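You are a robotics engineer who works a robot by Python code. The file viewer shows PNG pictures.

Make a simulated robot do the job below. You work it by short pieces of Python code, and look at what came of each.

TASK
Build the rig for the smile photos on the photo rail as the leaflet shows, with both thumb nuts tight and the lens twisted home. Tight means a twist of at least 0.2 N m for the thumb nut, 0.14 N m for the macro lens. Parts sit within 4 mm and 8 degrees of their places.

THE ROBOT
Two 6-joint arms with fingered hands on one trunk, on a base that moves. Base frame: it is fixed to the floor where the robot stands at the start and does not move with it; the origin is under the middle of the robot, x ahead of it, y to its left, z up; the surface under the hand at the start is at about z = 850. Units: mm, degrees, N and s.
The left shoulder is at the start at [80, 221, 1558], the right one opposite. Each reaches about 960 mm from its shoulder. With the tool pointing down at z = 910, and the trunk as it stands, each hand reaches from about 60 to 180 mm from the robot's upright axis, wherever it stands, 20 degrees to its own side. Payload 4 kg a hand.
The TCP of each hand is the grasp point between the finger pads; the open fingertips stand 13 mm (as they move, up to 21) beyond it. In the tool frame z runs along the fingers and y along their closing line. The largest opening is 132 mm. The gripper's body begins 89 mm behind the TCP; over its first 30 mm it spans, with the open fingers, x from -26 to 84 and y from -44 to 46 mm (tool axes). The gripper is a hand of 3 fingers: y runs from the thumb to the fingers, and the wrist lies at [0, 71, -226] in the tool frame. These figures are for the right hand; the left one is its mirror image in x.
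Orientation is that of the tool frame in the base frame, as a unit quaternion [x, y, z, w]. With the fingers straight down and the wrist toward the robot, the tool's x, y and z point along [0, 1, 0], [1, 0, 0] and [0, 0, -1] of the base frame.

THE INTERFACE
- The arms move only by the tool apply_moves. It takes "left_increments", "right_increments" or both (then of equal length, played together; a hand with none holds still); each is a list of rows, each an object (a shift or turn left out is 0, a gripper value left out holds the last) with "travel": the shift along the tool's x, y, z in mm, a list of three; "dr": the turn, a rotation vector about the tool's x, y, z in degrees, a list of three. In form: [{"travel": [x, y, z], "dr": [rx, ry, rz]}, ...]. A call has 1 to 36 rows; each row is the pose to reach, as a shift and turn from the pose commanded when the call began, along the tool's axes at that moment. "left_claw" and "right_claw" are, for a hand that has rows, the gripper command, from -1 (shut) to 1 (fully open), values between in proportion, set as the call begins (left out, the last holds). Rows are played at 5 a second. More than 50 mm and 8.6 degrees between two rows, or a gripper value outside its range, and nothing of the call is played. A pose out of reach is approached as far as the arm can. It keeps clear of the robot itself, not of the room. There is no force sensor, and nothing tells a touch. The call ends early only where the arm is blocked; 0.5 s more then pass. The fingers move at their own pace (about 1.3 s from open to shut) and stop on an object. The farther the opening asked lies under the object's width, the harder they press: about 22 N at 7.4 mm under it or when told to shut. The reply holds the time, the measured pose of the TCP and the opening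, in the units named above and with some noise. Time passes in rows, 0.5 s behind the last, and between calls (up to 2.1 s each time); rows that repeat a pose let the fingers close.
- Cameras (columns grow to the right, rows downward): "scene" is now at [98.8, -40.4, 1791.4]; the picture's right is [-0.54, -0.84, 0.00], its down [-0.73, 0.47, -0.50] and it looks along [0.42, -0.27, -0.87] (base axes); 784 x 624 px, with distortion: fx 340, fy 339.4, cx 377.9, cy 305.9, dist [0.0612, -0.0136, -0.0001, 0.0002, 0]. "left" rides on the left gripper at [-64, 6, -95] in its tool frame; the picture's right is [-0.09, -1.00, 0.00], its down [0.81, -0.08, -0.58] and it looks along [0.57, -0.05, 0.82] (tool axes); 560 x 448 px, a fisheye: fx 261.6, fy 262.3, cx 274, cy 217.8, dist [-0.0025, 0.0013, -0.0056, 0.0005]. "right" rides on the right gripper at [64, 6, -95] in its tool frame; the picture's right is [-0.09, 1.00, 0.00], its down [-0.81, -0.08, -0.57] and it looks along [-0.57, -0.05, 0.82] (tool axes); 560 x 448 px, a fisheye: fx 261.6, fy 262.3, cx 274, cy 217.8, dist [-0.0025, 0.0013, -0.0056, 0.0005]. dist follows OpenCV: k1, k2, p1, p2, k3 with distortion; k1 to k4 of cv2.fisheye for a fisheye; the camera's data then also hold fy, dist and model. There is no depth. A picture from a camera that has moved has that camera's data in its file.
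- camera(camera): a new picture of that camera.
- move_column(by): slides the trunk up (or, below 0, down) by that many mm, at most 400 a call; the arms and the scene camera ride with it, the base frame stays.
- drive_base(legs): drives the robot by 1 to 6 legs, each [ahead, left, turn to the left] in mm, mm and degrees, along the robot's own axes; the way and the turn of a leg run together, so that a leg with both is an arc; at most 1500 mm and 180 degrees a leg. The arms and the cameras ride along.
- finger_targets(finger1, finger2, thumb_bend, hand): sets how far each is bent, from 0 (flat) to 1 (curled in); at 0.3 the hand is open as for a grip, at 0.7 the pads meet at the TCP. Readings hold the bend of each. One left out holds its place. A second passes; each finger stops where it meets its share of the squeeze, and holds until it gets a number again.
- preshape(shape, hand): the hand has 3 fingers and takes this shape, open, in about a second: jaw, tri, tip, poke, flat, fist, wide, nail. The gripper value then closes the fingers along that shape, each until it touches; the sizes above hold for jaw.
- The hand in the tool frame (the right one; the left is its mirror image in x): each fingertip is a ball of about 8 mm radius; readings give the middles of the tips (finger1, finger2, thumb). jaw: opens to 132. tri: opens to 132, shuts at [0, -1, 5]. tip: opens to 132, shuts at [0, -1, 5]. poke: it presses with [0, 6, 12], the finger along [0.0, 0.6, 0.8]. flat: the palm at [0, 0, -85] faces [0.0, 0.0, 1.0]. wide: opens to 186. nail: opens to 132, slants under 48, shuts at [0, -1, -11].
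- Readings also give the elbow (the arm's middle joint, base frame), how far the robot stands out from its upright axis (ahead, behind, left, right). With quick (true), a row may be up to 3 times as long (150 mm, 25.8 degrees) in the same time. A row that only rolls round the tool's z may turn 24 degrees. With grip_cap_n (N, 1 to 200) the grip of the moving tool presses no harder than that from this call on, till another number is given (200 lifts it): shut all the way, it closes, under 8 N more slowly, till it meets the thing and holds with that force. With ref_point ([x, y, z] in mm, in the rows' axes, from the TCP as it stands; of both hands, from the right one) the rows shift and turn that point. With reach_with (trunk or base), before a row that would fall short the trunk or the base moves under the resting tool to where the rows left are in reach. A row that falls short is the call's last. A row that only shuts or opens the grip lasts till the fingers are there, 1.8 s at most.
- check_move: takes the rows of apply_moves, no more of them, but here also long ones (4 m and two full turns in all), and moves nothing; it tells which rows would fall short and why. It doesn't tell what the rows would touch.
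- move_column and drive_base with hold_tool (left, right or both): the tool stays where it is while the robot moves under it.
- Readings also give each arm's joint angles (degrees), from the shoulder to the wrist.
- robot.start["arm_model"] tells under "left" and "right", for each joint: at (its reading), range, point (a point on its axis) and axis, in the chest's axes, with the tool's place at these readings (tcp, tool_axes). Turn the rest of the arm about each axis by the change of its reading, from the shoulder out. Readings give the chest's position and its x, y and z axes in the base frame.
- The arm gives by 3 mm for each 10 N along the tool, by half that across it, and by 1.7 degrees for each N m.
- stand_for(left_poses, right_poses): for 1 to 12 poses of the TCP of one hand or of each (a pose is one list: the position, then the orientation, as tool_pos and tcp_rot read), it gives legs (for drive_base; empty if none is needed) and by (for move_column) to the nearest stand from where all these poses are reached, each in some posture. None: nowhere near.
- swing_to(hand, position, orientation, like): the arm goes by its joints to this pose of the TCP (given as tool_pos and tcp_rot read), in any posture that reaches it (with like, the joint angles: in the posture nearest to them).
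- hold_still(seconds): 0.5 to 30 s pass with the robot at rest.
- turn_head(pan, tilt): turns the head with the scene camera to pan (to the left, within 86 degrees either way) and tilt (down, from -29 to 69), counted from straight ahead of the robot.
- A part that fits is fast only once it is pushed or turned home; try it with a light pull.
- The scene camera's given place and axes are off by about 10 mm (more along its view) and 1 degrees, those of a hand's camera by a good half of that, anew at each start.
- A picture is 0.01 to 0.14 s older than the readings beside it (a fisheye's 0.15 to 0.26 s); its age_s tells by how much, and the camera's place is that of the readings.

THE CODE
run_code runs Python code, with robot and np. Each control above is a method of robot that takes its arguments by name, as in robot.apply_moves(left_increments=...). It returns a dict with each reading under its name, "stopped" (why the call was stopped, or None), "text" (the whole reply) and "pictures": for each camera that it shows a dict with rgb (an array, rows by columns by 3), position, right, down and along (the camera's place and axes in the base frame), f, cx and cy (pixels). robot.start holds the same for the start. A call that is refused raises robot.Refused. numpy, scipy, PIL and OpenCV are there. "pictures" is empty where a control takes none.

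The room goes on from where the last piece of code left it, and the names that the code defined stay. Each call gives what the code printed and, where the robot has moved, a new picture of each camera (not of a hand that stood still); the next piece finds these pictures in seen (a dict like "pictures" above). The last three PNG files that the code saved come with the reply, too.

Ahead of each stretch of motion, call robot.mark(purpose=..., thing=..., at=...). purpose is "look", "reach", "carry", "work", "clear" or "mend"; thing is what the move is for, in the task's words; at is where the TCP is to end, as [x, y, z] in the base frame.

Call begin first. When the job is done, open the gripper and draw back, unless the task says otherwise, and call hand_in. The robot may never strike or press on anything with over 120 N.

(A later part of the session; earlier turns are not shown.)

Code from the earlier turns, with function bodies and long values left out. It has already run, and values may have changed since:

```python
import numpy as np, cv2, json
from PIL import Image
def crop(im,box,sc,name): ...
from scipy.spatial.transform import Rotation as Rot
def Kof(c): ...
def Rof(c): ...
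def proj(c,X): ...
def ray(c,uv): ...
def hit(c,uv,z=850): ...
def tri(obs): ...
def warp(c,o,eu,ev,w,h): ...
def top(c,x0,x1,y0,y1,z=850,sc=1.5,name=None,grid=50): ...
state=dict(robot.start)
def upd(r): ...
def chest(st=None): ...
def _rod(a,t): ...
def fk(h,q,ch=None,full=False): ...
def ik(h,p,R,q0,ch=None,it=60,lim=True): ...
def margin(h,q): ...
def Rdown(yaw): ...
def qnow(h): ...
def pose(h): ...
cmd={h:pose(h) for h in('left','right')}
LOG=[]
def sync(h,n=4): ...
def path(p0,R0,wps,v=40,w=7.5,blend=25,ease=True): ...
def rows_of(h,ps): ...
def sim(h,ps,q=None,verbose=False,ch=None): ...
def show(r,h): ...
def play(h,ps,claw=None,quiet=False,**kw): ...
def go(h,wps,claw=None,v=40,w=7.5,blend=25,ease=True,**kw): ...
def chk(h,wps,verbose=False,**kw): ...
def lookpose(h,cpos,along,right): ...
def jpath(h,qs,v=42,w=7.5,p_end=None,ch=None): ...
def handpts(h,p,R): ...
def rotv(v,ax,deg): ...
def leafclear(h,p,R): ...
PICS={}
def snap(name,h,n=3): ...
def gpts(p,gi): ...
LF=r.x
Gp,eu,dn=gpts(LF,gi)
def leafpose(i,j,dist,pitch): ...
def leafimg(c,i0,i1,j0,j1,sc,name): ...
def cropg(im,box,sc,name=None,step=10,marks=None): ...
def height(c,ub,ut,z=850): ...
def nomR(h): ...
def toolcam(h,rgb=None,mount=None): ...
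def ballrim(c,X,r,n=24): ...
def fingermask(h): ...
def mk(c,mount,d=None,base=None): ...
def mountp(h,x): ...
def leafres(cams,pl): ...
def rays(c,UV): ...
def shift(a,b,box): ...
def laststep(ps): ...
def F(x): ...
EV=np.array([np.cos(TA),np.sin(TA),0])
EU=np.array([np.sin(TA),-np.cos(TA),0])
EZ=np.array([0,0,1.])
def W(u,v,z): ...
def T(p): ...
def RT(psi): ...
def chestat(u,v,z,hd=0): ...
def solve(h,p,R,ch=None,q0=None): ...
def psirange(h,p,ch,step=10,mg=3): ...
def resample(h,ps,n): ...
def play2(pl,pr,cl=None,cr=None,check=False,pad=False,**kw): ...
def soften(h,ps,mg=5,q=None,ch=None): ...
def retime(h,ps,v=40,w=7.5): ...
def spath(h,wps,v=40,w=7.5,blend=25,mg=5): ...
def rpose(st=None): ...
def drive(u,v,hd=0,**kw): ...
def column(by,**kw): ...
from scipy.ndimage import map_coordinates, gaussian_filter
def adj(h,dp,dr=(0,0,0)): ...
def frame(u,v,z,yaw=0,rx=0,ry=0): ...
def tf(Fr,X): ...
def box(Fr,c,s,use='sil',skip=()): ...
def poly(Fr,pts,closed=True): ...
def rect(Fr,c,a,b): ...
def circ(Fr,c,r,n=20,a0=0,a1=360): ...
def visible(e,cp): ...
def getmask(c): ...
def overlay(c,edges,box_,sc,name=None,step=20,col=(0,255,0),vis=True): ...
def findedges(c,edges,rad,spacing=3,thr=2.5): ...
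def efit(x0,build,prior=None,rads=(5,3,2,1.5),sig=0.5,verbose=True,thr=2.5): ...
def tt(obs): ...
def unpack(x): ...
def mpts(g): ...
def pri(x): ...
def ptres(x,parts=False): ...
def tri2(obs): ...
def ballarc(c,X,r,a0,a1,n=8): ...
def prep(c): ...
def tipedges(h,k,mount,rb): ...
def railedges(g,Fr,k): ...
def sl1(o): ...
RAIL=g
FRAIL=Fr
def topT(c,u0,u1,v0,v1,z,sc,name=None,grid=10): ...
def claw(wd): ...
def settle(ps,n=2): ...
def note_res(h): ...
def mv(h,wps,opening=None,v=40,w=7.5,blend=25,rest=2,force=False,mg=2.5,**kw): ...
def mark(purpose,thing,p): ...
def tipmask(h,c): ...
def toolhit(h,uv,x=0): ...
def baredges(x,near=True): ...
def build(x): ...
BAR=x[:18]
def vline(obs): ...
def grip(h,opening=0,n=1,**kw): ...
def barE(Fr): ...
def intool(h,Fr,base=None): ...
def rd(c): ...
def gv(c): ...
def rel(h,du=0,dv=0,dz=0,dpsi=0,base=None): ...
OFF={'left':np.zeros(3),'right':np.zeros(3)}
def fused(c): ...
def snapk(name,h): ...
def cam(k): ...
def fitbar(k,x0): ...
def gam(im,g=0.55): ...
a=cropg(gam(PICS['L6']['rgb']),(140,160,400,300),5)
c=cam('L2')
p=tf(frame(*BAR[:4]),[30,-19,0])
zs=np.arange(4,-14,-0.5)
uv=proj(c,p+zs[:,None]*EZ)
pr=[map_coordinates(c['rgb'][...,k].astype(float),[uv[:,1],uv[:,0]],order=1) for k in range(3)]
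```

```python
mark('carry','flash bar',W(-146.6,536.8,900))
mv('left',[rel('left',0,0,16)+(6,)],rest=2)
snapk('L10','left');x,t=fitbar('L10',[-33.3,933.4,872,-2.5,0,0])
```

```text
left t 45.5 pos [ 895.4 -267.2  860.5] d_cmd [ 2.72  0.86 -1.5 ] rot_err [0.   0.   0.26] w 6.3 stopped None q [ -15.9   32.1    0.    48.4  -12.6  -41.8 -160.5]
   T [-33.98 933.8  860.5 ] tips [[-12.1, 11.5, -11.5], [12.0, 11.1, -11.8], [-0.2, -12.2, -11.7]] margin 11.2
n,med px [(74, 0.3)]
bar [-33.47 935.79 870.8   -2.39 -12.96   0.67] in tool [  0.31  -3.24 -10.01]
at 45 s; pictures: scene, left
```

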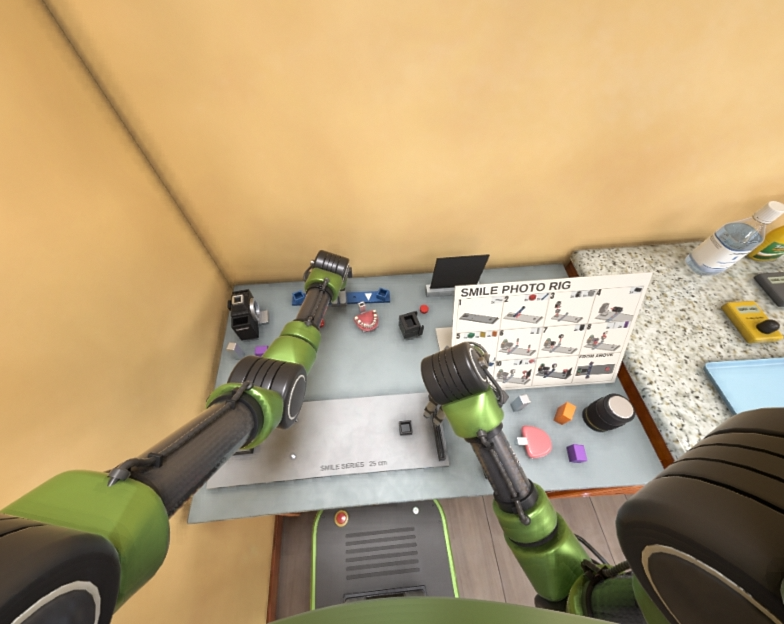

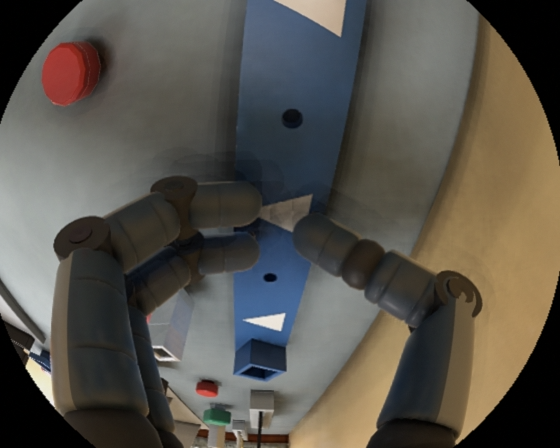

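```python
x,t=fitbar('L10',[-33.3,933.4,859.3,-2.4,0,0]);BARP=x
OBS={}
def obst(name,u,v,z0,su,sv,h,yaw=0):OBS[name]=(frame(u,v,z0+h/2,yaw),np.array([su,sv,h],float)/2)
ZT=851.3
obst('wallL',-425,600,0,100,2000,2400);obst('wallB',200,1064,0,2000,100,2400);obst('table',165,703,ZT-30,1050,614,30)
lc=gpts(LF,[(2,1.35)])[0][0];OBS['leaflet']=((lc,np.stack([eu,np.cross(-dn,eu),-dn],1)),np.array([212,4,152.]))
print(T(gpts(LF,[(-0.1,-0.38),(4.1,-0.38),(-0.1,3.1),(4.1,3.1)])[0]))
obst('rail',-63.7,536.8,ZT,533,168,15);obst('slot',185.7,536.8,866,12,148,22);obst('psock',113,536.8,866,28,28,20);obst('csock',-271.5,536.8,866,64,49,18)
obst('flash1',165,800,ZT,55,55,80,20);obst('ljaw',12,795,ZT,75,100,55);obst('riser',-160,790,ZT,75,55,55);obst('camera',-298,885,ZT,60,130,115,19);obst('backdrop',300,937,ZT,160,24,140)
obst('post1',-298,772,ZT,24,24,66);obst('purple1',-240,770,ZT,30,30,36);obst('nut1',-95,845,ZT,24,24,15);obst('nut2',208,868,ZT,24,24,15)
obst('post2',405,575,ZT,24,24,66);obst('orange',500,552,ZT,40,40,50);obst('lens',595,545,ZT,70,70,110);obst('flash2',295,445,ZT,60,60,80);obst('ujaw',405,470,ZT,90,75,35);obst('tray',292,555,ZT,62,62,36);obst('purple2',497,455,ZT,30,30,36)
def seg(a,b,r0,r1=None,n=5):
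    r1=r0 if r1 is None else r1;return [(*(a+(b-a)*s),r0+(r1-r0)*s) for s in np.linspace(0,1,n)]
def body(h,q,p,R,opening=60,ch=None):
    _,_,pts,axs=fk(h,q,ch,True);sx=1 if h=='right' else -1;Tt=lambda v:p+R@(np.array(v,float)*[sx,1,1])
    sh,el,f0,wr,j7=pts[1],pts[2],pts[3],pts[4],pts[5];mid=f0+(wr-f0)*0.35
    arm=seg(sh,el,58,55)+seg(el-axs[2]*30,el+axs[2]*30,60,n=3)+seg(el,f0,55,55,3)+seg(f0,mid,50,42,3)+seg(mid,wr,38)+seg(wr-axs[4]*22,wr+axs[4]*22,48,n=3)+seg(wr,j7,45,n=3)+seg(j7,Tt([0,0,-135]),44,42,3)
    hand=seg(Tt([0,-18,-105]),Tt([0,18,-105]),28,n=3)+seg(Tt([30,6,-135]),Tt([66,6,-100]),12,19,3)
    y=opening/2+8;kn=57 if opening>45 else 52
    fin=[]
    for x_,s in((12,1),(-12,1),(0,-1)):
        fin+=seg(Tt([x_,s*36,-88]),Tt([x_,s*kn,-44]),11,12,4)+seg(Tt([x_,s*kn,-44]),Tt([x_,s*(y*0.55+kn*0.45+3),-10]),11,9,4)[1:]+seg(Tt([x_,s*(y*0.55+kn*0.45+3),-10]),Tt([x_,s*y,5]),9,8,3)[1:]
    return np.array(arm),np.array(hand),np.array(fin)
def sdf(S,ob):
    (c,R),hs=ob;d=np.abs((S[:,:3]-c)@R)-hs;return np.linalg.norm(np.maximum(d,0),axis=1)+np.minimum(d.max(1),0)-S[:,3]
def clear(h,ps,opening=60,ignore=(),thr=25,q=None,ch=None,other=True,extra=None):
    (m,e),qs=sim(h,ps,q,ch=ch);out={};o='left' if h=='right' else 'right'
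    OB_=np.vstack(body(o,qnow(o),*cmd[o],state[o+'_gripper_width'])) if other else None
    for i,((p,R),qq) in enumerate(zip(ps,qs)):
        op=opening if np.isscalar(opening) else max(opening[1],opening[0]-12*i) if opening[0]>opening[1] else min(opening[1],opening[0]+20*(i+1))
        parts=list(zip(('arm','hand','fin'),body(h,qq,p,R,op,ch)))
        if extra is not None:parts.append(('load',np.c_[extra[:,:3]@R.T+p,extra[:,3]]))
        for nm,S in parts:
            for k,ob in OBS.items():
                if k in ignore:continue
                d=sdf(S,ob).min()
                if d<thr and d<out.get((k,nm),(99,))[0]:out[(k,nm)]=(int(round(d)),i)
            if other:
                d=(np.linalg.norm(S[:,None,:3]-OB_[None,:,:3],axis=2)-S[:,None,3]-OB_[None,:,3]).min()
                if d<thr and d<out.get(('other',nm),(99,))[0]:out[('other',nm)]=(int(round(d)),i)
    print(h,'rows',len(ps),'margin',m,'err',e,'near',out,'qend',qs[-1].round(0));return m,e,out
def lean(R,deg,ax='y'):return R@Rot.from_euler(ax,deg,degrees=True).as_matrix()
FB=frame(*BARP[:4]);SR=tf(FB,[124.6,0,10]);print(T(SR))
RR=lean(RT(153),-14);print(T(RR.T))
wp=[(W(125,640,1015),RR),(W(100,800,1000),RR),(SR-RR[:,2]*62,RR)]
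clear('right',path(*cmd['right'],wp),(132,50),thr=35);clear('right',[(SR-RR[:,2]*4,RR)],50,thr=35,q=sim('right',path(*cmd['right'],wp))[1][-1]);
```

```text
n,med px [(191, 0.12)]
bar [-33.51 933.4  859.23  -2.43   0.59  -0.06] in tool [ 0.36 -0.86  1.56]
[[ 231.91  769.37 1118.3 ]
 [ 651.77  780.02 1118.3 ]
 [ 235.7   620.05  855.18]
 [ 655.56  630.71  855.18]]
[ 90.98 928.13 869.23]
[[ 0.86 -0.44 -0.24]
 [-0.45 -0.89  0.  ]
 [-0.22  0.11 -0.97]]
right rows 13 margin 9.0 err 0.0 near {('leaflet', 'hand'): (33, 7), ('wallB', 'fin'): (35, 12)} qend [ -14.   24.    0.   72.  -20.  -58. -128.]
right rows 1 margin 50.2 err 0.0 near {('other', 'arm'): (10, 0), ('wallB', 'fin'): (28, 0), ('table', 'fin'): (6, 0), ('ljaw', 'fin'): (26, 0)} qend [ -15.   27.    0.   58.  -24.  -48. -122.]
at 45 s; pictures: none, as the robot has not moved
```

```python
RR=lean(RT(153),-18);SR=tf(FB,[124.6,0,12])
wp=[(W(122,640,1015),RR),(W(100,800,1000),RR),(SR-RR[:,2]*58,RR)]
pr=settle(path(*cmd['right'],wp));clear('right',pr,(132,48),thr=30)
pl=[(cmd['left'][0],cmd['left'][1])]
mark('mend','flash bar (tip it up by its socket)',SR)
play2(pl,pr,claw(47),claw(48),pad=True);print(state['right_fingertips'],state['left_fingertips'])
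snapk('R7','right')
def fitbar(k,x0,rads=(7,4,2,1.5)):
    h=PICS[k]['h'];c=cam(k);x,sd=efit(x0,lambda x:[(c,barE(frame(*x)))],rads=rads);Fr=frame(*x);t=intool(h,Fr,PICS[k]['base'])
    print('bar',x,'in tool',t[0]);return x,t
x,t=fitbar('R7',BARP);overlay(cam('R7'),barE(frame(*x)),(0,0,560,448),2,'a.png',40)
```

```text
right rows 15 margin 8.8 err 0.0 near {('leaflet', 'hand'): (29, 7)} qend [ -13.   22.    0.   74.  -17.  -55. -129.]
left t 48.8 pos [ 895.2 -266.9  860.4] d_cmd [ 2.52  1.16 -1.6 ] rot_err [0.   0.   0.26] w 47.3 stopped None q [ -15.9   31.8    0.    49.   -12.6  -42.  -160.5]
right t 48.8 pos [ 835.5 -395.2  929.8] d_cmd [-1.64  1.07  3.41] rot_err [-0.3   0.11  0.04] w 47.5 stopped None q [ -13.1   20.9    0.    76.1  -17.   -56.7 -128.7]
[[12.8, 32.3, 4.8], [-11.5, 31.7, 5.2], [0.8, -32.9, 3.8]] [[-11.9, 32.3, -10.8], [11.6, 31.8, -10.2], [0.6, -32.3, -12.3]]
n,med px [(146, 0.17)]
bar [-33.02 931.87 860.72  -1.85  -0.02   1.08] in tool [-102.55   50.76  104.58]
at 49 s; pictures: scene, right, left, a.png
```

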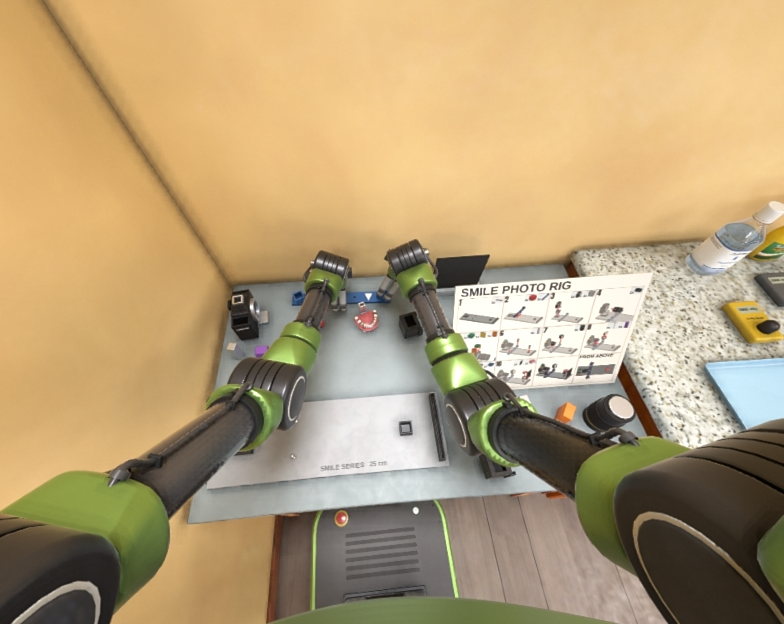

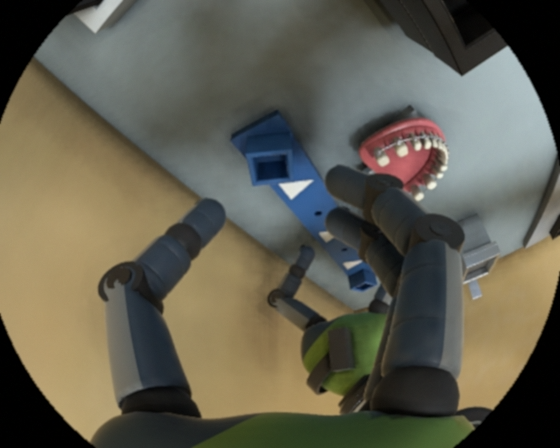

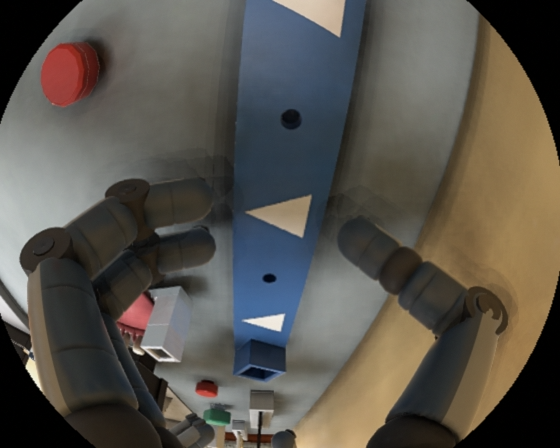

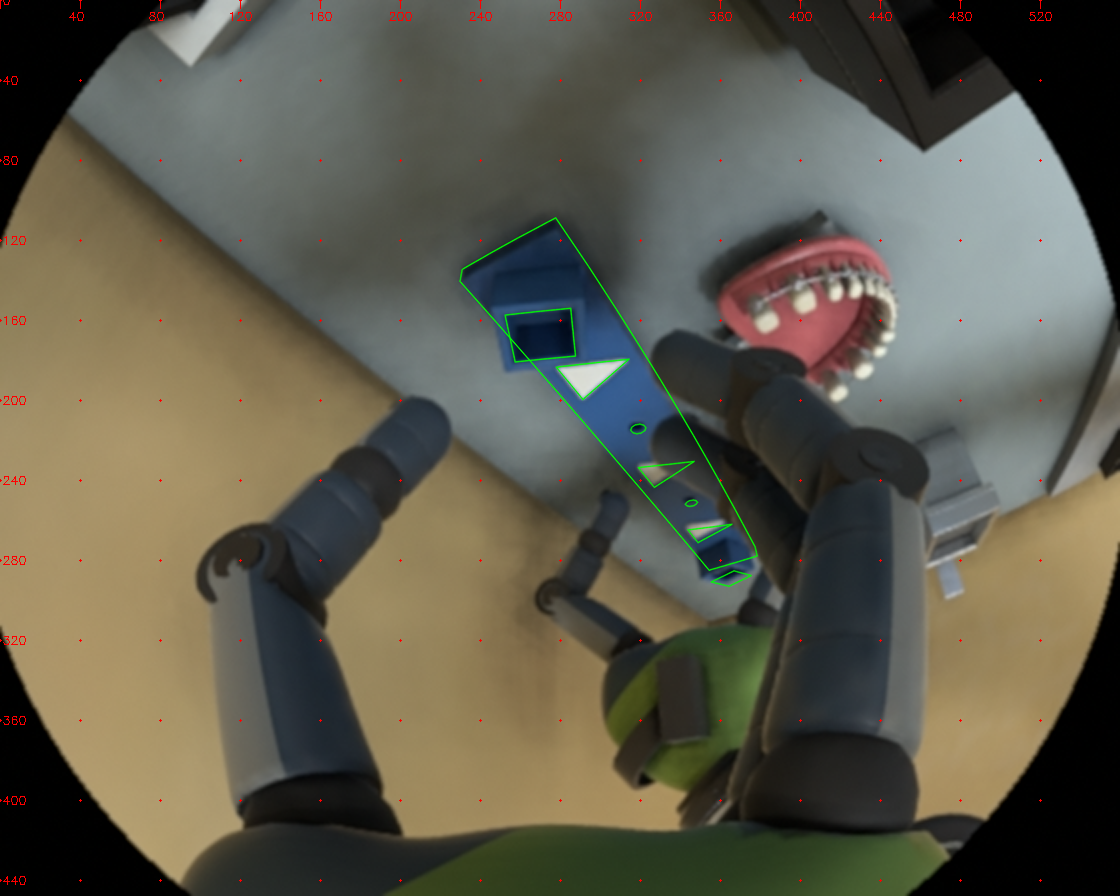

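```python
c=cam('R7');x,sd=efit(BARP[:4],lambda x:[(c,barE(frame(*x)))],rads=(4,2,1.5));print(x,sd)
FBr=frame(*x);SR=tf(FBr,[124.6,0,12]);print(T(SR))
def setoff(k):
    c=PICS[k];OFF[c['h']]=c['cmd'][0]-c['base'][0];return OFF[c['h']]
print(setoff('R7'))
G=SR-RR[:,2]*4.6+OFF['right']
mv('right',[(G-RR[:,2]*20,RR,25),(G,RR,14)],rest=0)
grip('right',0,n=4)
snapk('R8','right');snapk('L11','left');x,t=fitbar('L11',BARP)
```

```text
n,med px [(153, 0.28)]
[-32.4  932.52 859.33  -2.36] [0.19 0.17 0.27 0.06]
[ 92.09 927.38 871.33]
[ 1.15 -1.93 -2.61]
right t 50.9 pos [ 850.1 -387.1  874.8] d_cmd [1.07 0.38 1.71] rot_err [-0.35 -0.03 -0.09] w 47.5 stopped None q [ -14.    23.9    0.    62.4  -20.5  -46.8 -123.1]
   T [ 94.11 929.33 874.8 ] tips [[12.8, 32.3, 4.8], [-11.5, 31.7, 5.2], [0.8, -32.9, 3.8]] margin 43.7
right t 52.8 pos [ 847.6 -386.7  874.3] d_cmd [-1.43  0.78  1.21] rot_err [-0.28  0.12 -0.07] w 24.4 stopped None q [ -14.    24.     0.    62.2  -20.3  -46.7 -123.2]
   T [ 94.53 926.84 874.3 ] tips [[12.3, 21.9, 5.0], [-12.0, 20.6, 4.9], [0.4, -19.0, 3.0]]
n,med px [(243, 0.14)]
bar [-33.29 933.31 859.62  -2.26   1.34  -0.09] in tool [ 0.78 -0.8   0.98]
at 53 s; pictures: scene, right
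```

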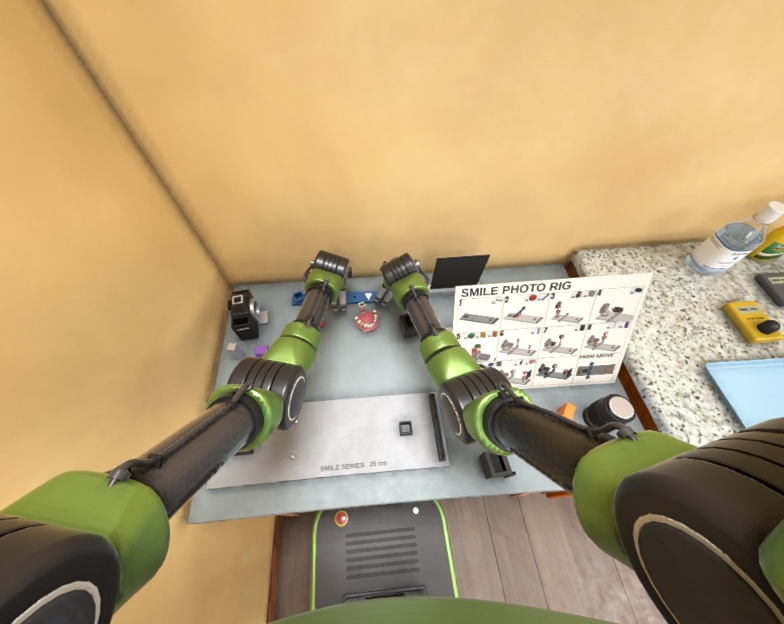

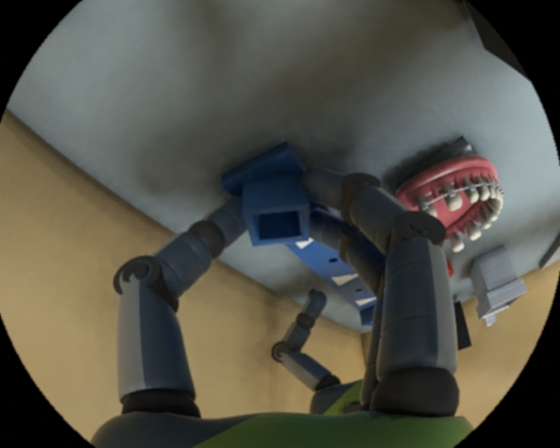

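```python
def about(ps_,pt,axis,deg):
    Q=Rot.from_rotvec(np.array(axis)/np.linalg.norm(axis)*np.radians(deg)).as_matrix();return (pt+Q@(ps_[0]-pt),Q@ps_[1])
FB=frame(*x[:4]);piv=tf(FB,[-146,0,-8]);ax=-FB[1][:,1]
pr=settle(path(*cmd['right'],[about(cmd['right'],piv,ax,4.2)],v=7))
setoff('L11');Lg=(tf(FB,[0,0.3,-15.5])+OFF['left'],cmd['left'][1]);Lg=about(Lg,piv+OFF['left'],ax,4.2);print(T(Lg[0]),T(cmd['left'][0]),T(pr[-1][0]-cmd['right'][0]))
pl=settle(path(*cmd['left'],[Lg],v=2.5))
play2(pl,pr,pad=True)
snapk('L12','left');Fe=about(FB,piv,ax,4.2);x,t=fitbar('L12',[*T(Fe[0]),-2.3,0,-4.2])
print(Rot.from_matrix(t[1]).as_euler('zyx',degrees=True),state['right_gripper_width'])
```

```text
[-31.32 932.56 856.24] [-32.3 931.5 862. ] [-2.31  0.09 20.02]
left t 54.5 pos [ 894.2 -268.8  855.2] d_cmd [ 0.83  0.52 -1.04] rot_err [-0.1  -0.08  0.24] w 47.3 stopped None q [ -14.4   31.7    0.    48.4   -6.6  -40.  -163.4]
right t 54.5 pos [ 850.8 -384.6  893.6] d_cmd [0.95 0.73 0.49] rot_err [ 0.13 -0.2   0.12] w 24.3 stopped None q [ -15.6   24.2    0.    65.3  -23.8  -51.3 -123.3]
n,med px [(244, 0.17)]
bar [-33.73 932.93 869.13  -2.16   1.51  -3.96] in tool [ -0.81   0.11 -14.1 ]
[   0.1     0.27 -178.58] 24.3
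at 54 s; pictures: scene, right, left
```

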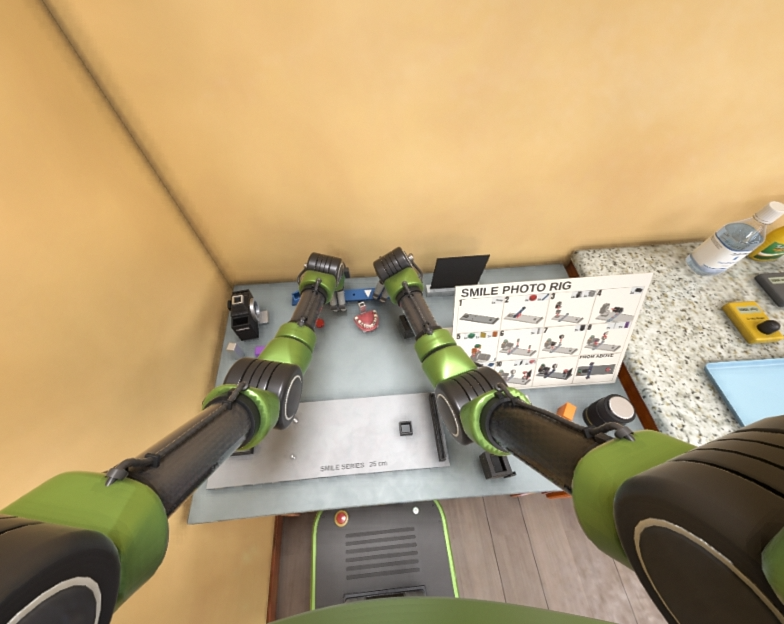

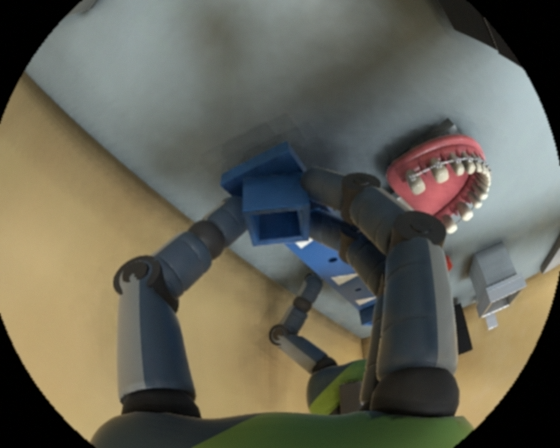

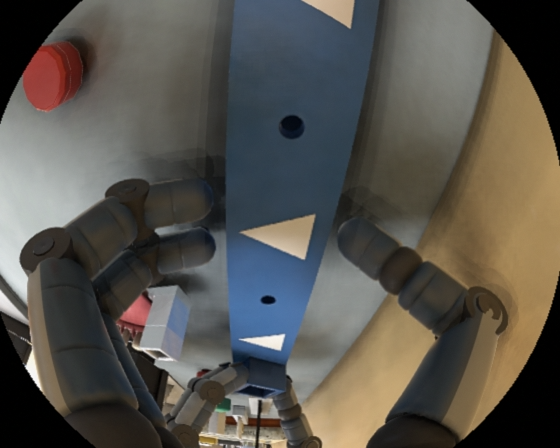

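```python
mv('left',[rel('left',0,0,-2.3)],rest=0)
grip('left',0,n=5,grip_cap_n=14)
snapk('L13','left');x,t=fitbar('L13',x);print(Rot.from_matrix(t[1]).as_euler('zyx',degrees=True),state['right_gripper_width'])
```

```text
left t 55.1 pos [ 895.1 -267.2  853.5] d_cmd [ 1.73  2.12 -0.44] rot_err [-0.1  -0.08  0.24] w 47.3 stopped None q [ -14.4   31.6    0.    48.    -6.7  -39.6 -163.3]
   T [-33.89 933.52 853.5 ] tips [[-11.9, 32.3, -10.8], [11.6, 31.8, -10.2], [0.6, -32.3, -12.3]] margin 8.5
left t 57.9 pos [ 895.6 -267.5  853.7] d_cmd [ 2.23  1.82 -0.24] rot_err [-0.07  0.08  0.23] w 33.6 stopped None q [ -14.4   31.8    0.    47.8   -6.7  -39.6 -163.3]
   T [-33.76 934.09 853.7 ] tips [[-12.0, 25.1, -11.1], [12.0, 25.2, -10.8], [-0.5, -25.2, -12.9]]
n,med px [(239, 0.15)]
bar [-35.21 933.58 870.1   -1.93   1.69  -3.88] in tool [ -0.43   0.44 -16.84]
[   0.31    0.37 -178.26] 24.4
at 58 s; pictures: scene, left
```

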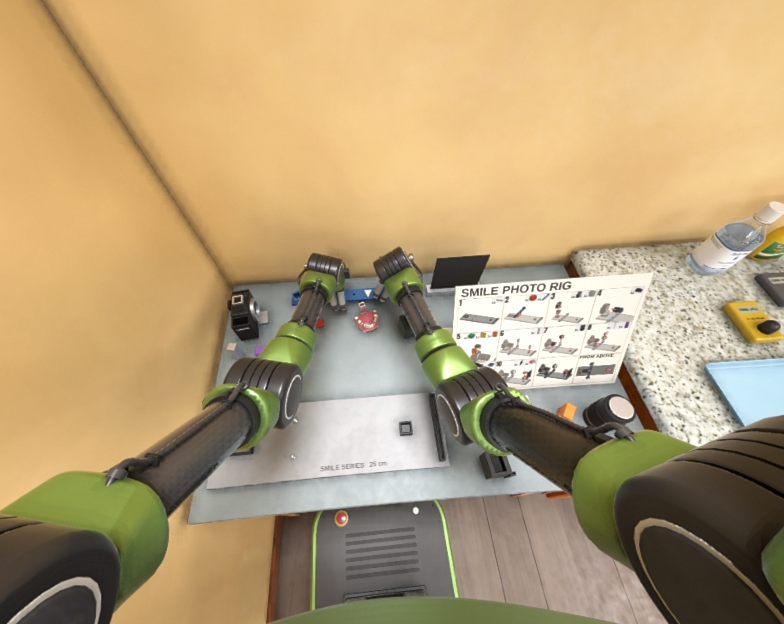

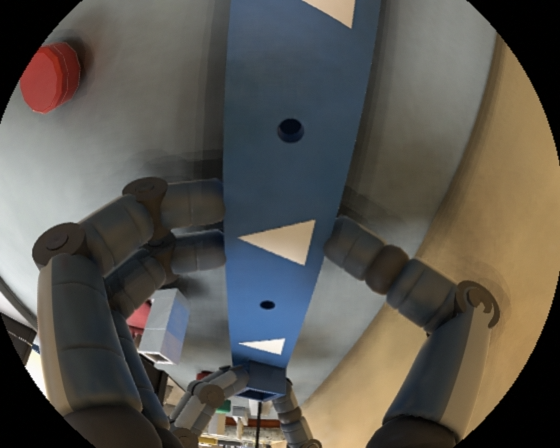

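```python
RN=RT(125)
p0,R0_=cmd['right'];wp=[(p0-R0_[:,2]*55,R0_),(W(190,872,975),RN)]
pr=path(*cmd['right'],wp);clear('right',pr,48,thr=30)
mark('clear','flash bar (right hand lets go)',W(190,872,975))
grip('right',48,n=1)
mv('right',wp,rest=0)
mark('carry','flash bar',W(-146.6,536.8,900))
mv('left',[(cmd['left'][0]+W(0,-3,22),RT(-182.5),8)],rest=2)
snapk('L14','left');x,t=fitbar('L14',[x[0],x[1]-3,x[2]+22,-2,1.5,0]);print(Rot.from_matrix(t[1]).as_euler('zyx',degrees=True))
snapk('R9','right');
```

```text
right rows 8 margin 26.8 err 0.0 near {('backdrop', 'fin'): (5, 5)} qend [ -13.   24.    0.   81.  -37.  -88. -116.]
right t 59.1 pos [ 851.2 -384.6  893.8] d_cmd [1.35 0.73 0.69] rot_err [ 0.13 -0.19  0.07] w 47.0 stopped None q [ -15.7   24.2    0.    65.3  -23.9  -51.4 -123.2]
   T [ 91.39 929.57 893.8 ] tips [[12.6, 32.4, 5.4], [-12.0, 32.1, 5.9], [0.4, -32.7, 4.3]]
right t 61.2 pos [ 765.6 -460.   975.2] d_cmd [ 0.55 -0.46  0.2 ] rot_err [ 0.   -0.    0.03] w 47.3 stopped None q [ -13.2   23.     0.    82.6  -36.9  -88.7 -116. ]
   T [190.26 872.67 975.2 ] tips [[12.6, 32.4, 5.4], [-12.0, 32.1, 5.9], [0.4, -32.7, 4.3]] margin 26.8
left t 62.7 pos [ 890.3 -267.8  875.9] d_cmd [-0.23  0.56 -0.04] rot_err [-0.25 -0.03  0.17] w 33.1 stopped None q [ -16.2   30.     0.    54.9  -11.8  -45.9 -161.4]
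   T [-31.78 929.16 875.9 ] tips [[-12.0, 25.1, -11.1], [12.0, 25.2, -10.8], [0.4, -24.7, -11.8]] margin 8.7
n,med px [(234, 0.18)]
bar [-32.35 928.53 892.95  -2.21   0.98  -0.32] in tool [ -0.46   0.24 -16.47]
[   0.12   -0.17 -179.09]
at 63 s; pictures: scene, right, left
```

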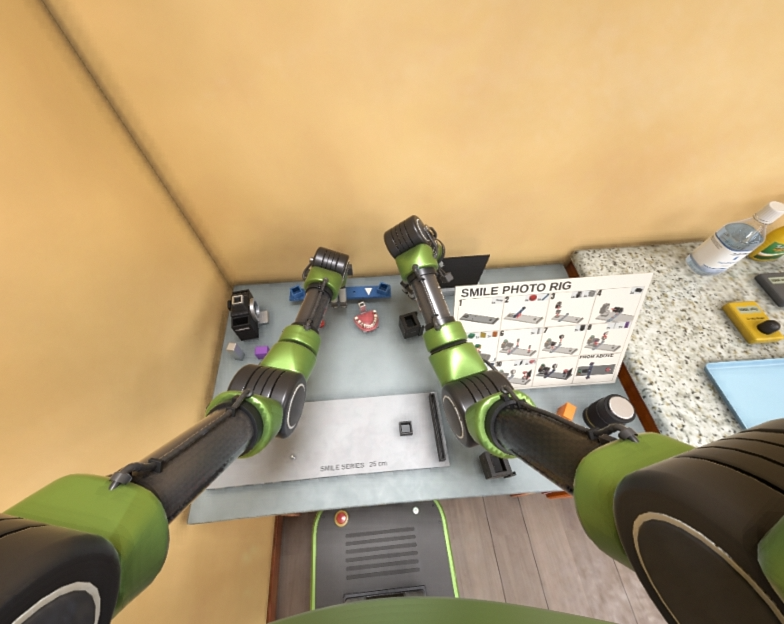

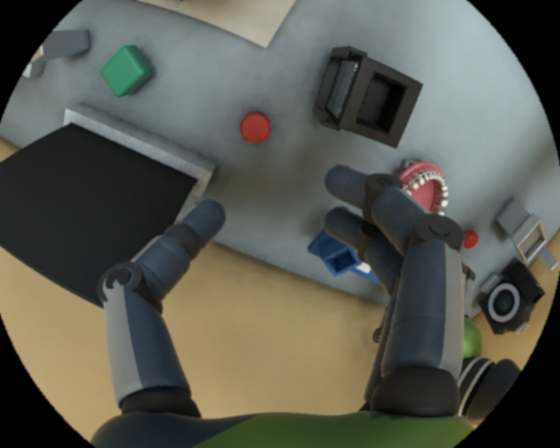

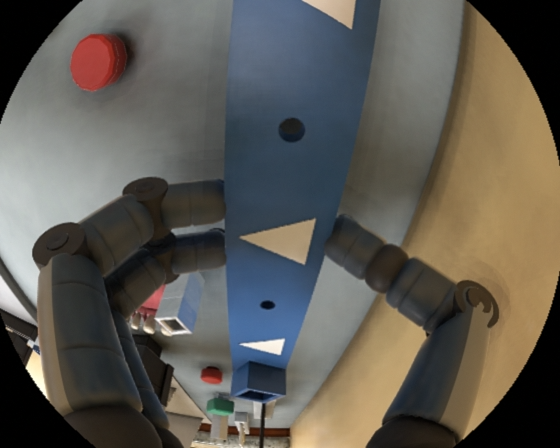

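```python
BT=t
ext=np.array([[*(BT[0]+BT[1]@[s,0,4]),22] for s in np.linspace(-130,130,9)])
for zz in(880,890,900):
    wp=[(W(-36,915,925),RT(-181),25),(W(-100,700,930),RT(-130),30),(W(-146.6,550,zz+12),RT(-92),30),(W(-146.6,536.8,zz),RT(-90),20)]
    ps=path(*cmd['left'],wp,w=6);clear('left',ps,38,thr=20,extra=ext)
print(sim('left',ps+[(W(-146.6,536.8,860),RT(-90))])[1][-1])
```

```text
left rows 20 margin 4.6 err 0.0 near {('table', 'fin'): (16, 19), ('ljaw', 'fin'): (9, 4), ('ljaw', 'load'): (18, 12), ('riser', 'load'): (19, 5), ('riser', 'fin'): (17, 9), ('rail', 'fin'): (1, 19), ('rail', 'load'): (12, 19)} qend [ -27.  -21.    0.  116.  -38. -110.  -72.]
left rows 20 margin 3.3 err 0.0 near {('table', 'fin'): (19, 0), ('ljaw', 'fin'): (9, 4), ('ljaw', 'load'): (19, 5), ('riser', 'load'): (19, 5), ('riser', 'fin'): (17, 9), ('rail', 'fin'): (11, 19)} qend [ -27.  -21.    0.  117.  -38. -112.  -73.]
left rows 20 margin 2.0 err 0.0 near {('table', 'fin'): (19, 0), ('ljaw', 'fin'): (9, 4), ('ljaw', 'load'): (19, 5), ('riser', 'load'): (19, 5), ('riser', 'fin'): (17, 9)} qend [ -27.  -21.    0.  119.  -39. -113.  -75.]
[ -26.94  -20.68    0.    112.19  -37.24 -107.77  -70.2 ]
at 63 s; pictures: none, as the robot has not moved
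```

```python
wp=[(W(-36,915,925),RT(-181),25),(W(-85,700,928),RT(-132),30),(W(-105,570,896),RT(-94),30),(W(-112,537,884),RT(-90),20)]
ps=settle(path(*cmd['left'],wp,w=6));m,e,o=clear('left',ps,38,thr=12,extra=ext)
t_=robot.check_move(left_increments=rows_of('left',ps))['text'];print(t_[:200])
if 'every row' in t_:
    play('left',ps);snapk('L15','left')
    def held(k,t):p,R=PICS[k]['base'];return (p+R@t[0],R@t[1])
    def fpar(Fr):
        M_=np.stack([EU,EV,EZ],1).T@Fr[1];yaw=np.degrees(np.arctan2(M_[1,0],M_[0,0]));rv=Rot.from_matrix(Rot.from_euler('z',-yaw,degrees=True).as_matrix()@M_).as_rotvec(degrees=True);return np.r_[T(Fr[0]),yaw+rv[2],rv[0],rv[1]]
    x,t=fitbar('L15',fpar(held('L15',BT)))
    def studE(g,Fr):
        return sum([circ(Fr,[g['ust'],s*40,g['hs']],3,8) for s in(-1,1)],[])
    overlay(cam('L15'),barE(frame(*x))+railedges(RAIL,FRAIL,'L1')+studE(RAIL,FRAIL),(130,0,560,400),3,'a.png',20)
```

```text
left rows 22 margin 0.0 err 2.8 near {('ljaw', 'fin'): (8, 4), ('ljaw', 'load'): (10, 13), ('rail', 'fin'): (5, 21)} qend [ -34.  -18.    0.  114.  -37. -115.  -67.]
every row is in reach
left fingertips at the last pose, as now bent (base frame): [[526.0, -86.0, 894.0], [549.0, -93.0, 894.0], [554.0, -42.0, 895.0]]
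left t 67.4 pos [543.9 -65.6 882.7] d_cmd [-0.66  0.48 -1.3 ] rot_err [-0.34  0.06 -0.41] w 33.0 stopped None q [ -33.8  -18.9    0.   114.9  -36.4 -115.   -67.3]
n,med px [(230, 0.19)]
bar [-112.35  535.51  899.3    89.87    0.52   -0.36] in tool [ -0.47   0.2  -16.04]
at 67 s; pictures: scene, left, a.png
```

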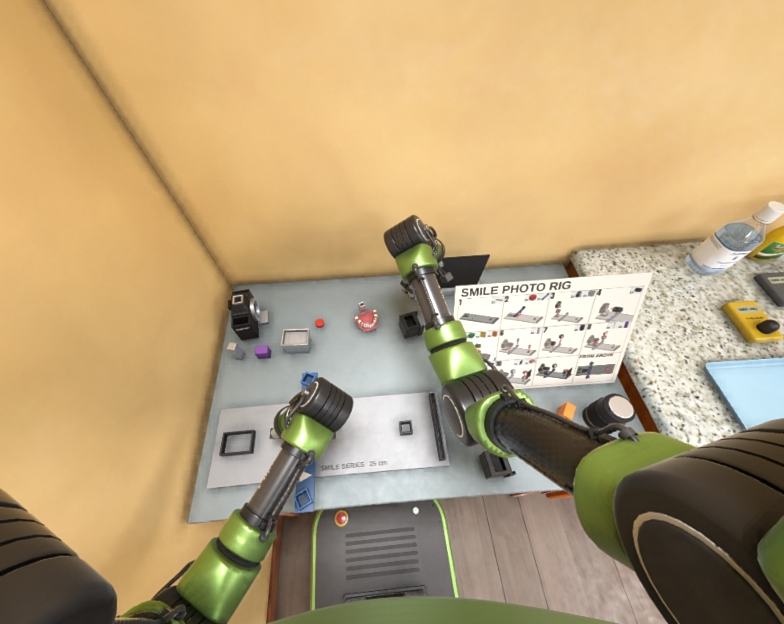

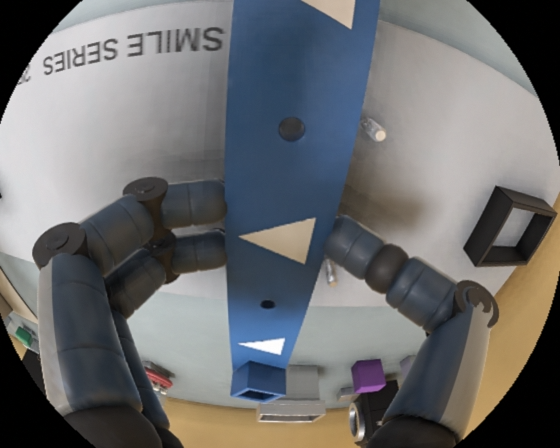

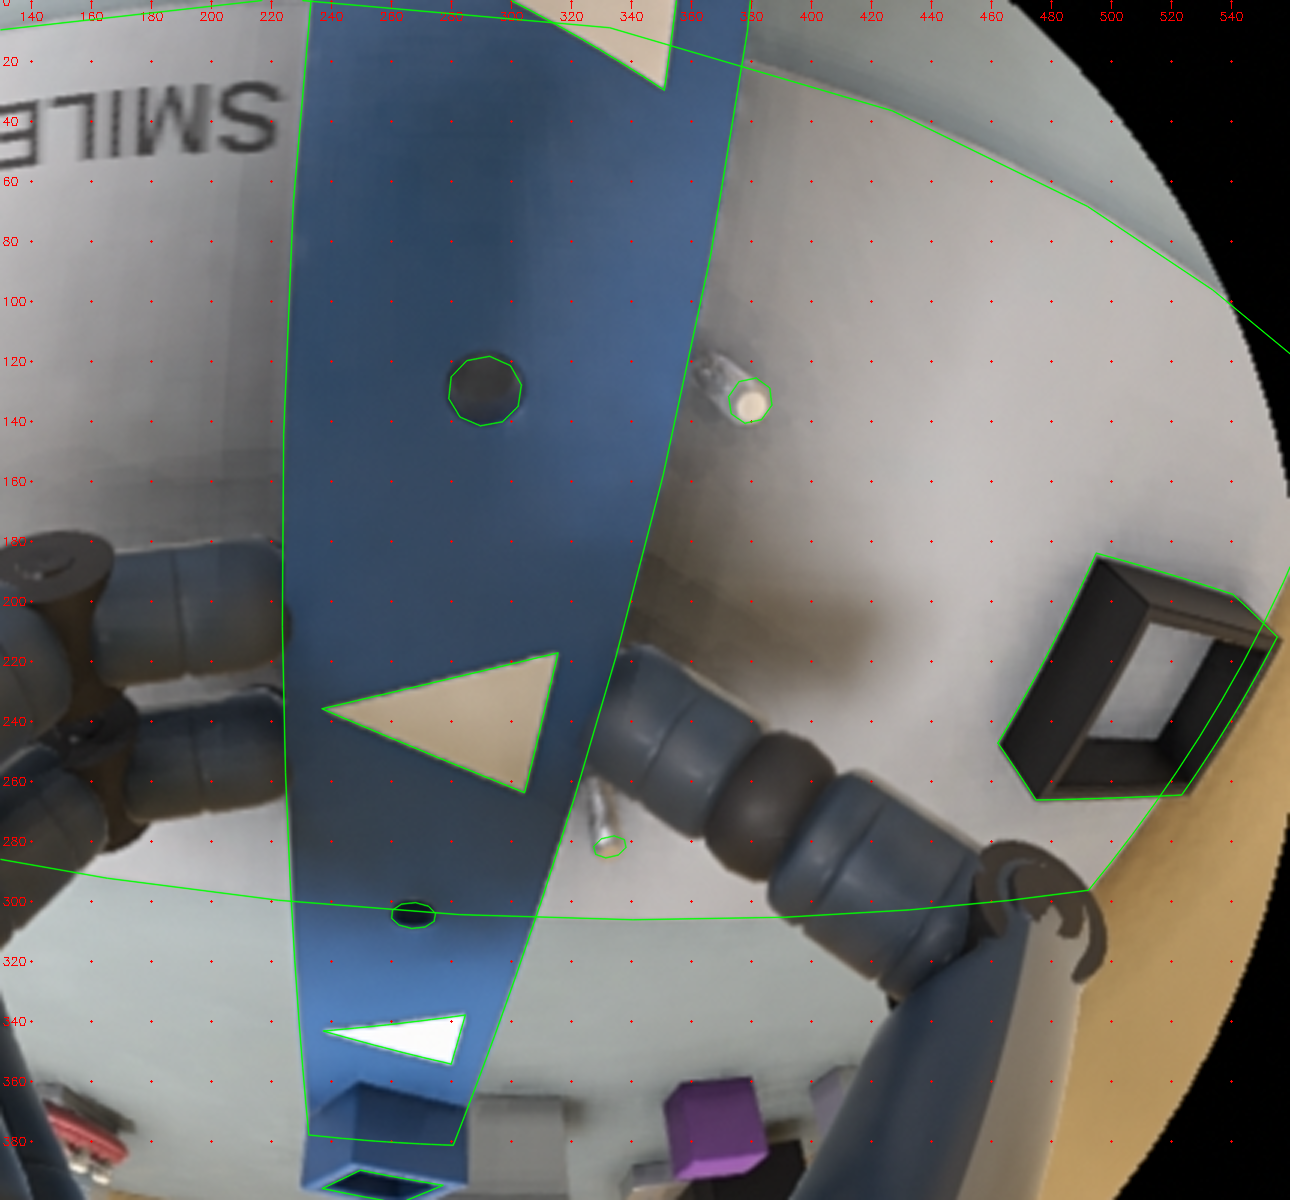

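```python
def longedges(Fr,g,n=12):
    E=[]
    for s in(-1,1):E+=poly(Fr,[[x_,s*g['Wd']/2,0] for x_ in np.linspace(-g['L']/2,g['L']/2,n)],False)
    return E
def maskout(c,edgesets,grow=5):
    m=c['mask'].copy()
    for E in edgesets:
        uv=np.vstack([proj(c,e[0]+np.linspace(0,1,10)[:,None]*(e[1]-e[0])) for e in E]);uv=uv[np.isfinite(uv).all(1)]
        mm=np.zeros_like(m);cv2.fillConvexPoly(mm,cv2.convexHull(np.round(uv).astype(np.int32)),1);m[cv2.dilate(mm,np.ones((2*grow+1,)*2))>0]=0
    c=dict(c);c['mask']=m;return c
def fitrail(k,hide=(),studs=True,csock=True,psock=False,slot=False,rads=(3,2,1.5)):
    c=maskout(cam(k),hide);g=dict(RAIL);x0=np.array([g['u0'],g['v0'],g['zr'],g['yaw'],0,0,g['hs'],2.2,g['ust']])
    def build(x):
        Fr=frame(*x[:6]);E=longedges(Fr,g)
        if csock:E+=box(Fr,[g['uc'],0,g['h1']/2],[g['a'],g['b'],g['h1']])
        if psock:E+=box(Fr,[g['up'],0,g['h2']/2],[g['s'],g['s'],g['h2']])
        if slot:E+=box(Fr,[g['us'],0,g['h3']/2],[g['w'],g['l'],g['h3']])
        if studs:E+=sum([circ(Fr,[x[8],s*40,x[6]],x[7],8) for s in(-1,1)],[])
        return [(c,E)]
    x,sd=efit(x0,build,lambda x:(x-x0)/[3,3,2,.5,.2,.2,1.5,.5,1],rads=rads);print('rail',x,sd);return x,build(x)[0]
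xb=x.copy();BT=t
xr,B=fitrail('L15',[box(frame(*xb),[0,0,-4],[292,38,8],'all')])
overlay(*B,(310,100,410,300),5,'a.png',20)
Fr=frame(*xr[:6]);st=tf(Fr,[[xr[8],-40,xr[6]],[xr[8],40,xr[6]]]);print(T(st))
for uv in((380,134.6),(332.7,281.7)):print(T(hit(cam('L15'),uv,st[0][2])))
print('holes bottom',T(tf(frame(*xb),[[-40,0,-8],[40,0,-8]])))
```

```text
n,med px [(232, 0.16)]
rail [-63.34 537.24 865.99   0.3   -0.43   0.29  17.23   2.12 -82.93] [0.13 0.05 0.1  0.02 0.08 0.03 0.23 0.08 0.19]
[[-145.98  496.94  883.95]
 [-146.4   576.94  883.35]]
[-145.85  496.71  883.95]
[-145.66  574.24  883.95]
holes bottom [[-112.52  495.57  891.05]
 [-112.33  575.56  891.56]]
at 67 s; pictures: a.png
```

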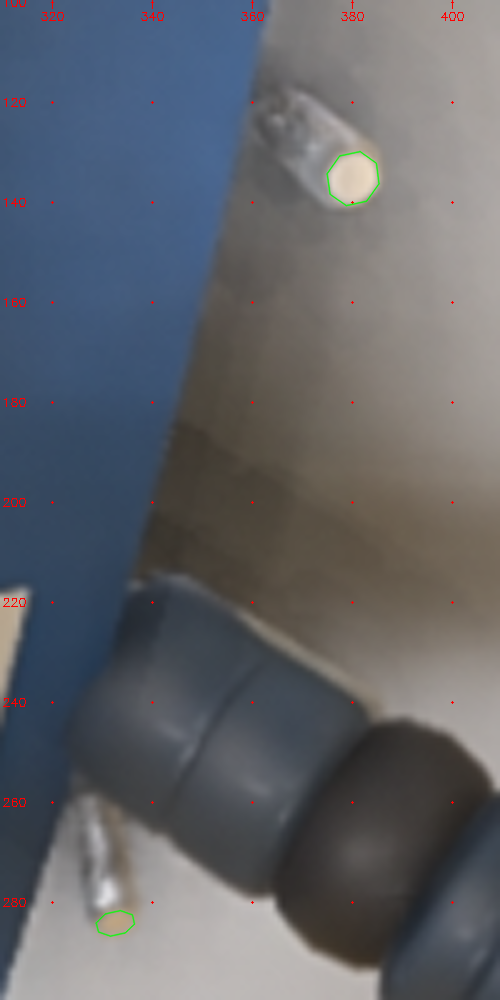

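```python
RAIL.update(hs=17.5,ust=-82.9)
mv('left',[rel('left',-33.6,1.0,-2.5)+(18,)],force=True)
def barcheck(k):
    global BT
    snapk(k,'left');xb,t=fitbar(k,fpar(held(k,BT)));BT=t
    xr,B=fitrail(k,[box(frame(*xb),[0,0,-4],[292,38,8],'all')],studs=False)
    Fr=frame(*xr[:6]);st=T(tf(Fr,[[RAIL['ust'],-40,17.5],[RAIL['ust'],40,17.5]]));ho=T(tf(frame(*xb),[[-40,0,-8],[40,0,-8]]));print('stud-hole',st-ho)
    return st-ho
d=barcheck('L16');cropg(gam(PICS['L16']['rgb'],0.5),(250,100,330,160),9,'a.png')
```

```text
left t 69.3 pos [556.5 -34.3 879.5] d_cmd [ 0.22  0.28 -2.  ] rot_err [ 0.21 -0.15  0.17] w 33.0 stopped None q [ -27.5  -20.9    0.   115.9  -38.  -110.9  -71.8]
   T [-145.93  538.12  879.5 ] tips [[-12.0, 25.1, -11.1], [11.7, 23.7, -10.7], [0.4, -24.7, -11.8]] margin 0.0
n,med px [(232, 0.19)]
bar [-146.02  537.76  896.05   90.23    0.82   -0.38] in tool [ -0.48   0.21 -16.03]
n,med px [(186, 0.11)]
rail [-63.84 537.43 863.77   0.14  -0.27   0.1   17.5    2.2  -82.9 ] [0.09 0.08 0.12 0.03 0.09 0.04 1.5  0.5  1.  ]
stud-hole [[-0.64 -0.5  -6.18]
 [-0.51 -0.5  -7.1 ]]
at 69 s; pictures: scene, left, a.png
```

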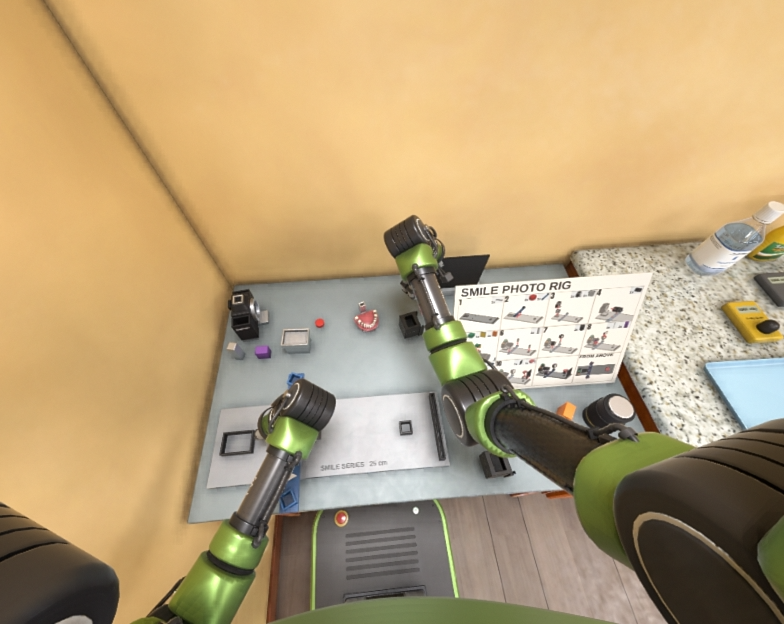

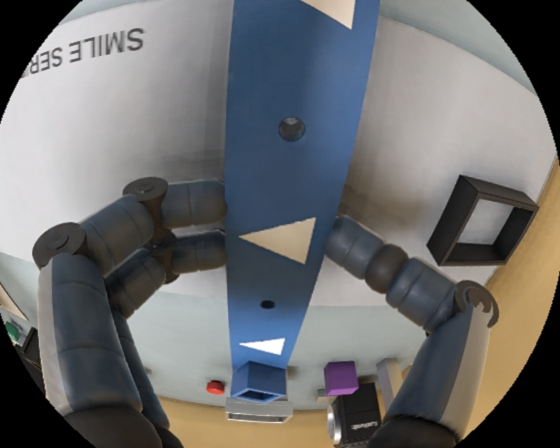

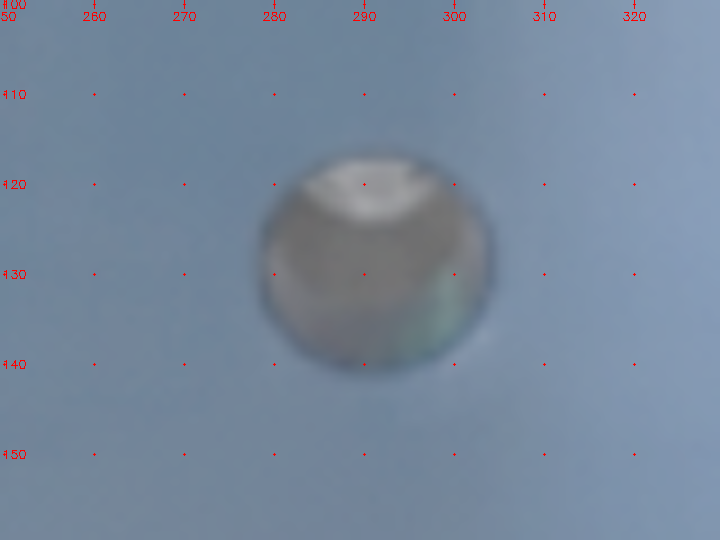

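```python
mv('left',[rel('left',-0.3,-0.4,-4)+(5,),rel('left',-0.3,-0.4,-12)+(5,)],rest=1)
d=barcheck('L17');cropg(gam(PICS['L17']['rgb'],0.5),(250,100,330,160),7,'a.png')
```

```text
left t 70.6 pos [556.  -34.3 869.3] d_cmd [ 0.   -0.14 -0.2 ] rot_err [ 0.23 -0.04  0.06] w 32.9 stopped None q [ -27.5  -20.8    0.   113.9  -37.6 -109.4  -70.6]
   T [-145.77  537.65  869.3 ] tips [[-12.1, 23.6, -10.4], [11.7, 23.7, -10.7], [0.1, -25.4, -12.1]] margin 4.4
n,med px [(236, 0.16)]
bar [-146.06  537.86  885.38   89.98    0.62   -0.66] in tool [ -0.49  -0.03 -16.01]
n,med px [(200, 0.17)]
rail [-63.86 537.7  865.99   0.07  -0.34   0.13  17.5    2.2  -82.9 ] [0.12 0.16 0.12 0.05 0.08 0.04 1.5  0.5  1.  ]
stud-hole [[-0.51 -0.24  6.99]
 [-0.63 -0.23  5.58]]
at 71 s; pictures: scene, left, a.png
```

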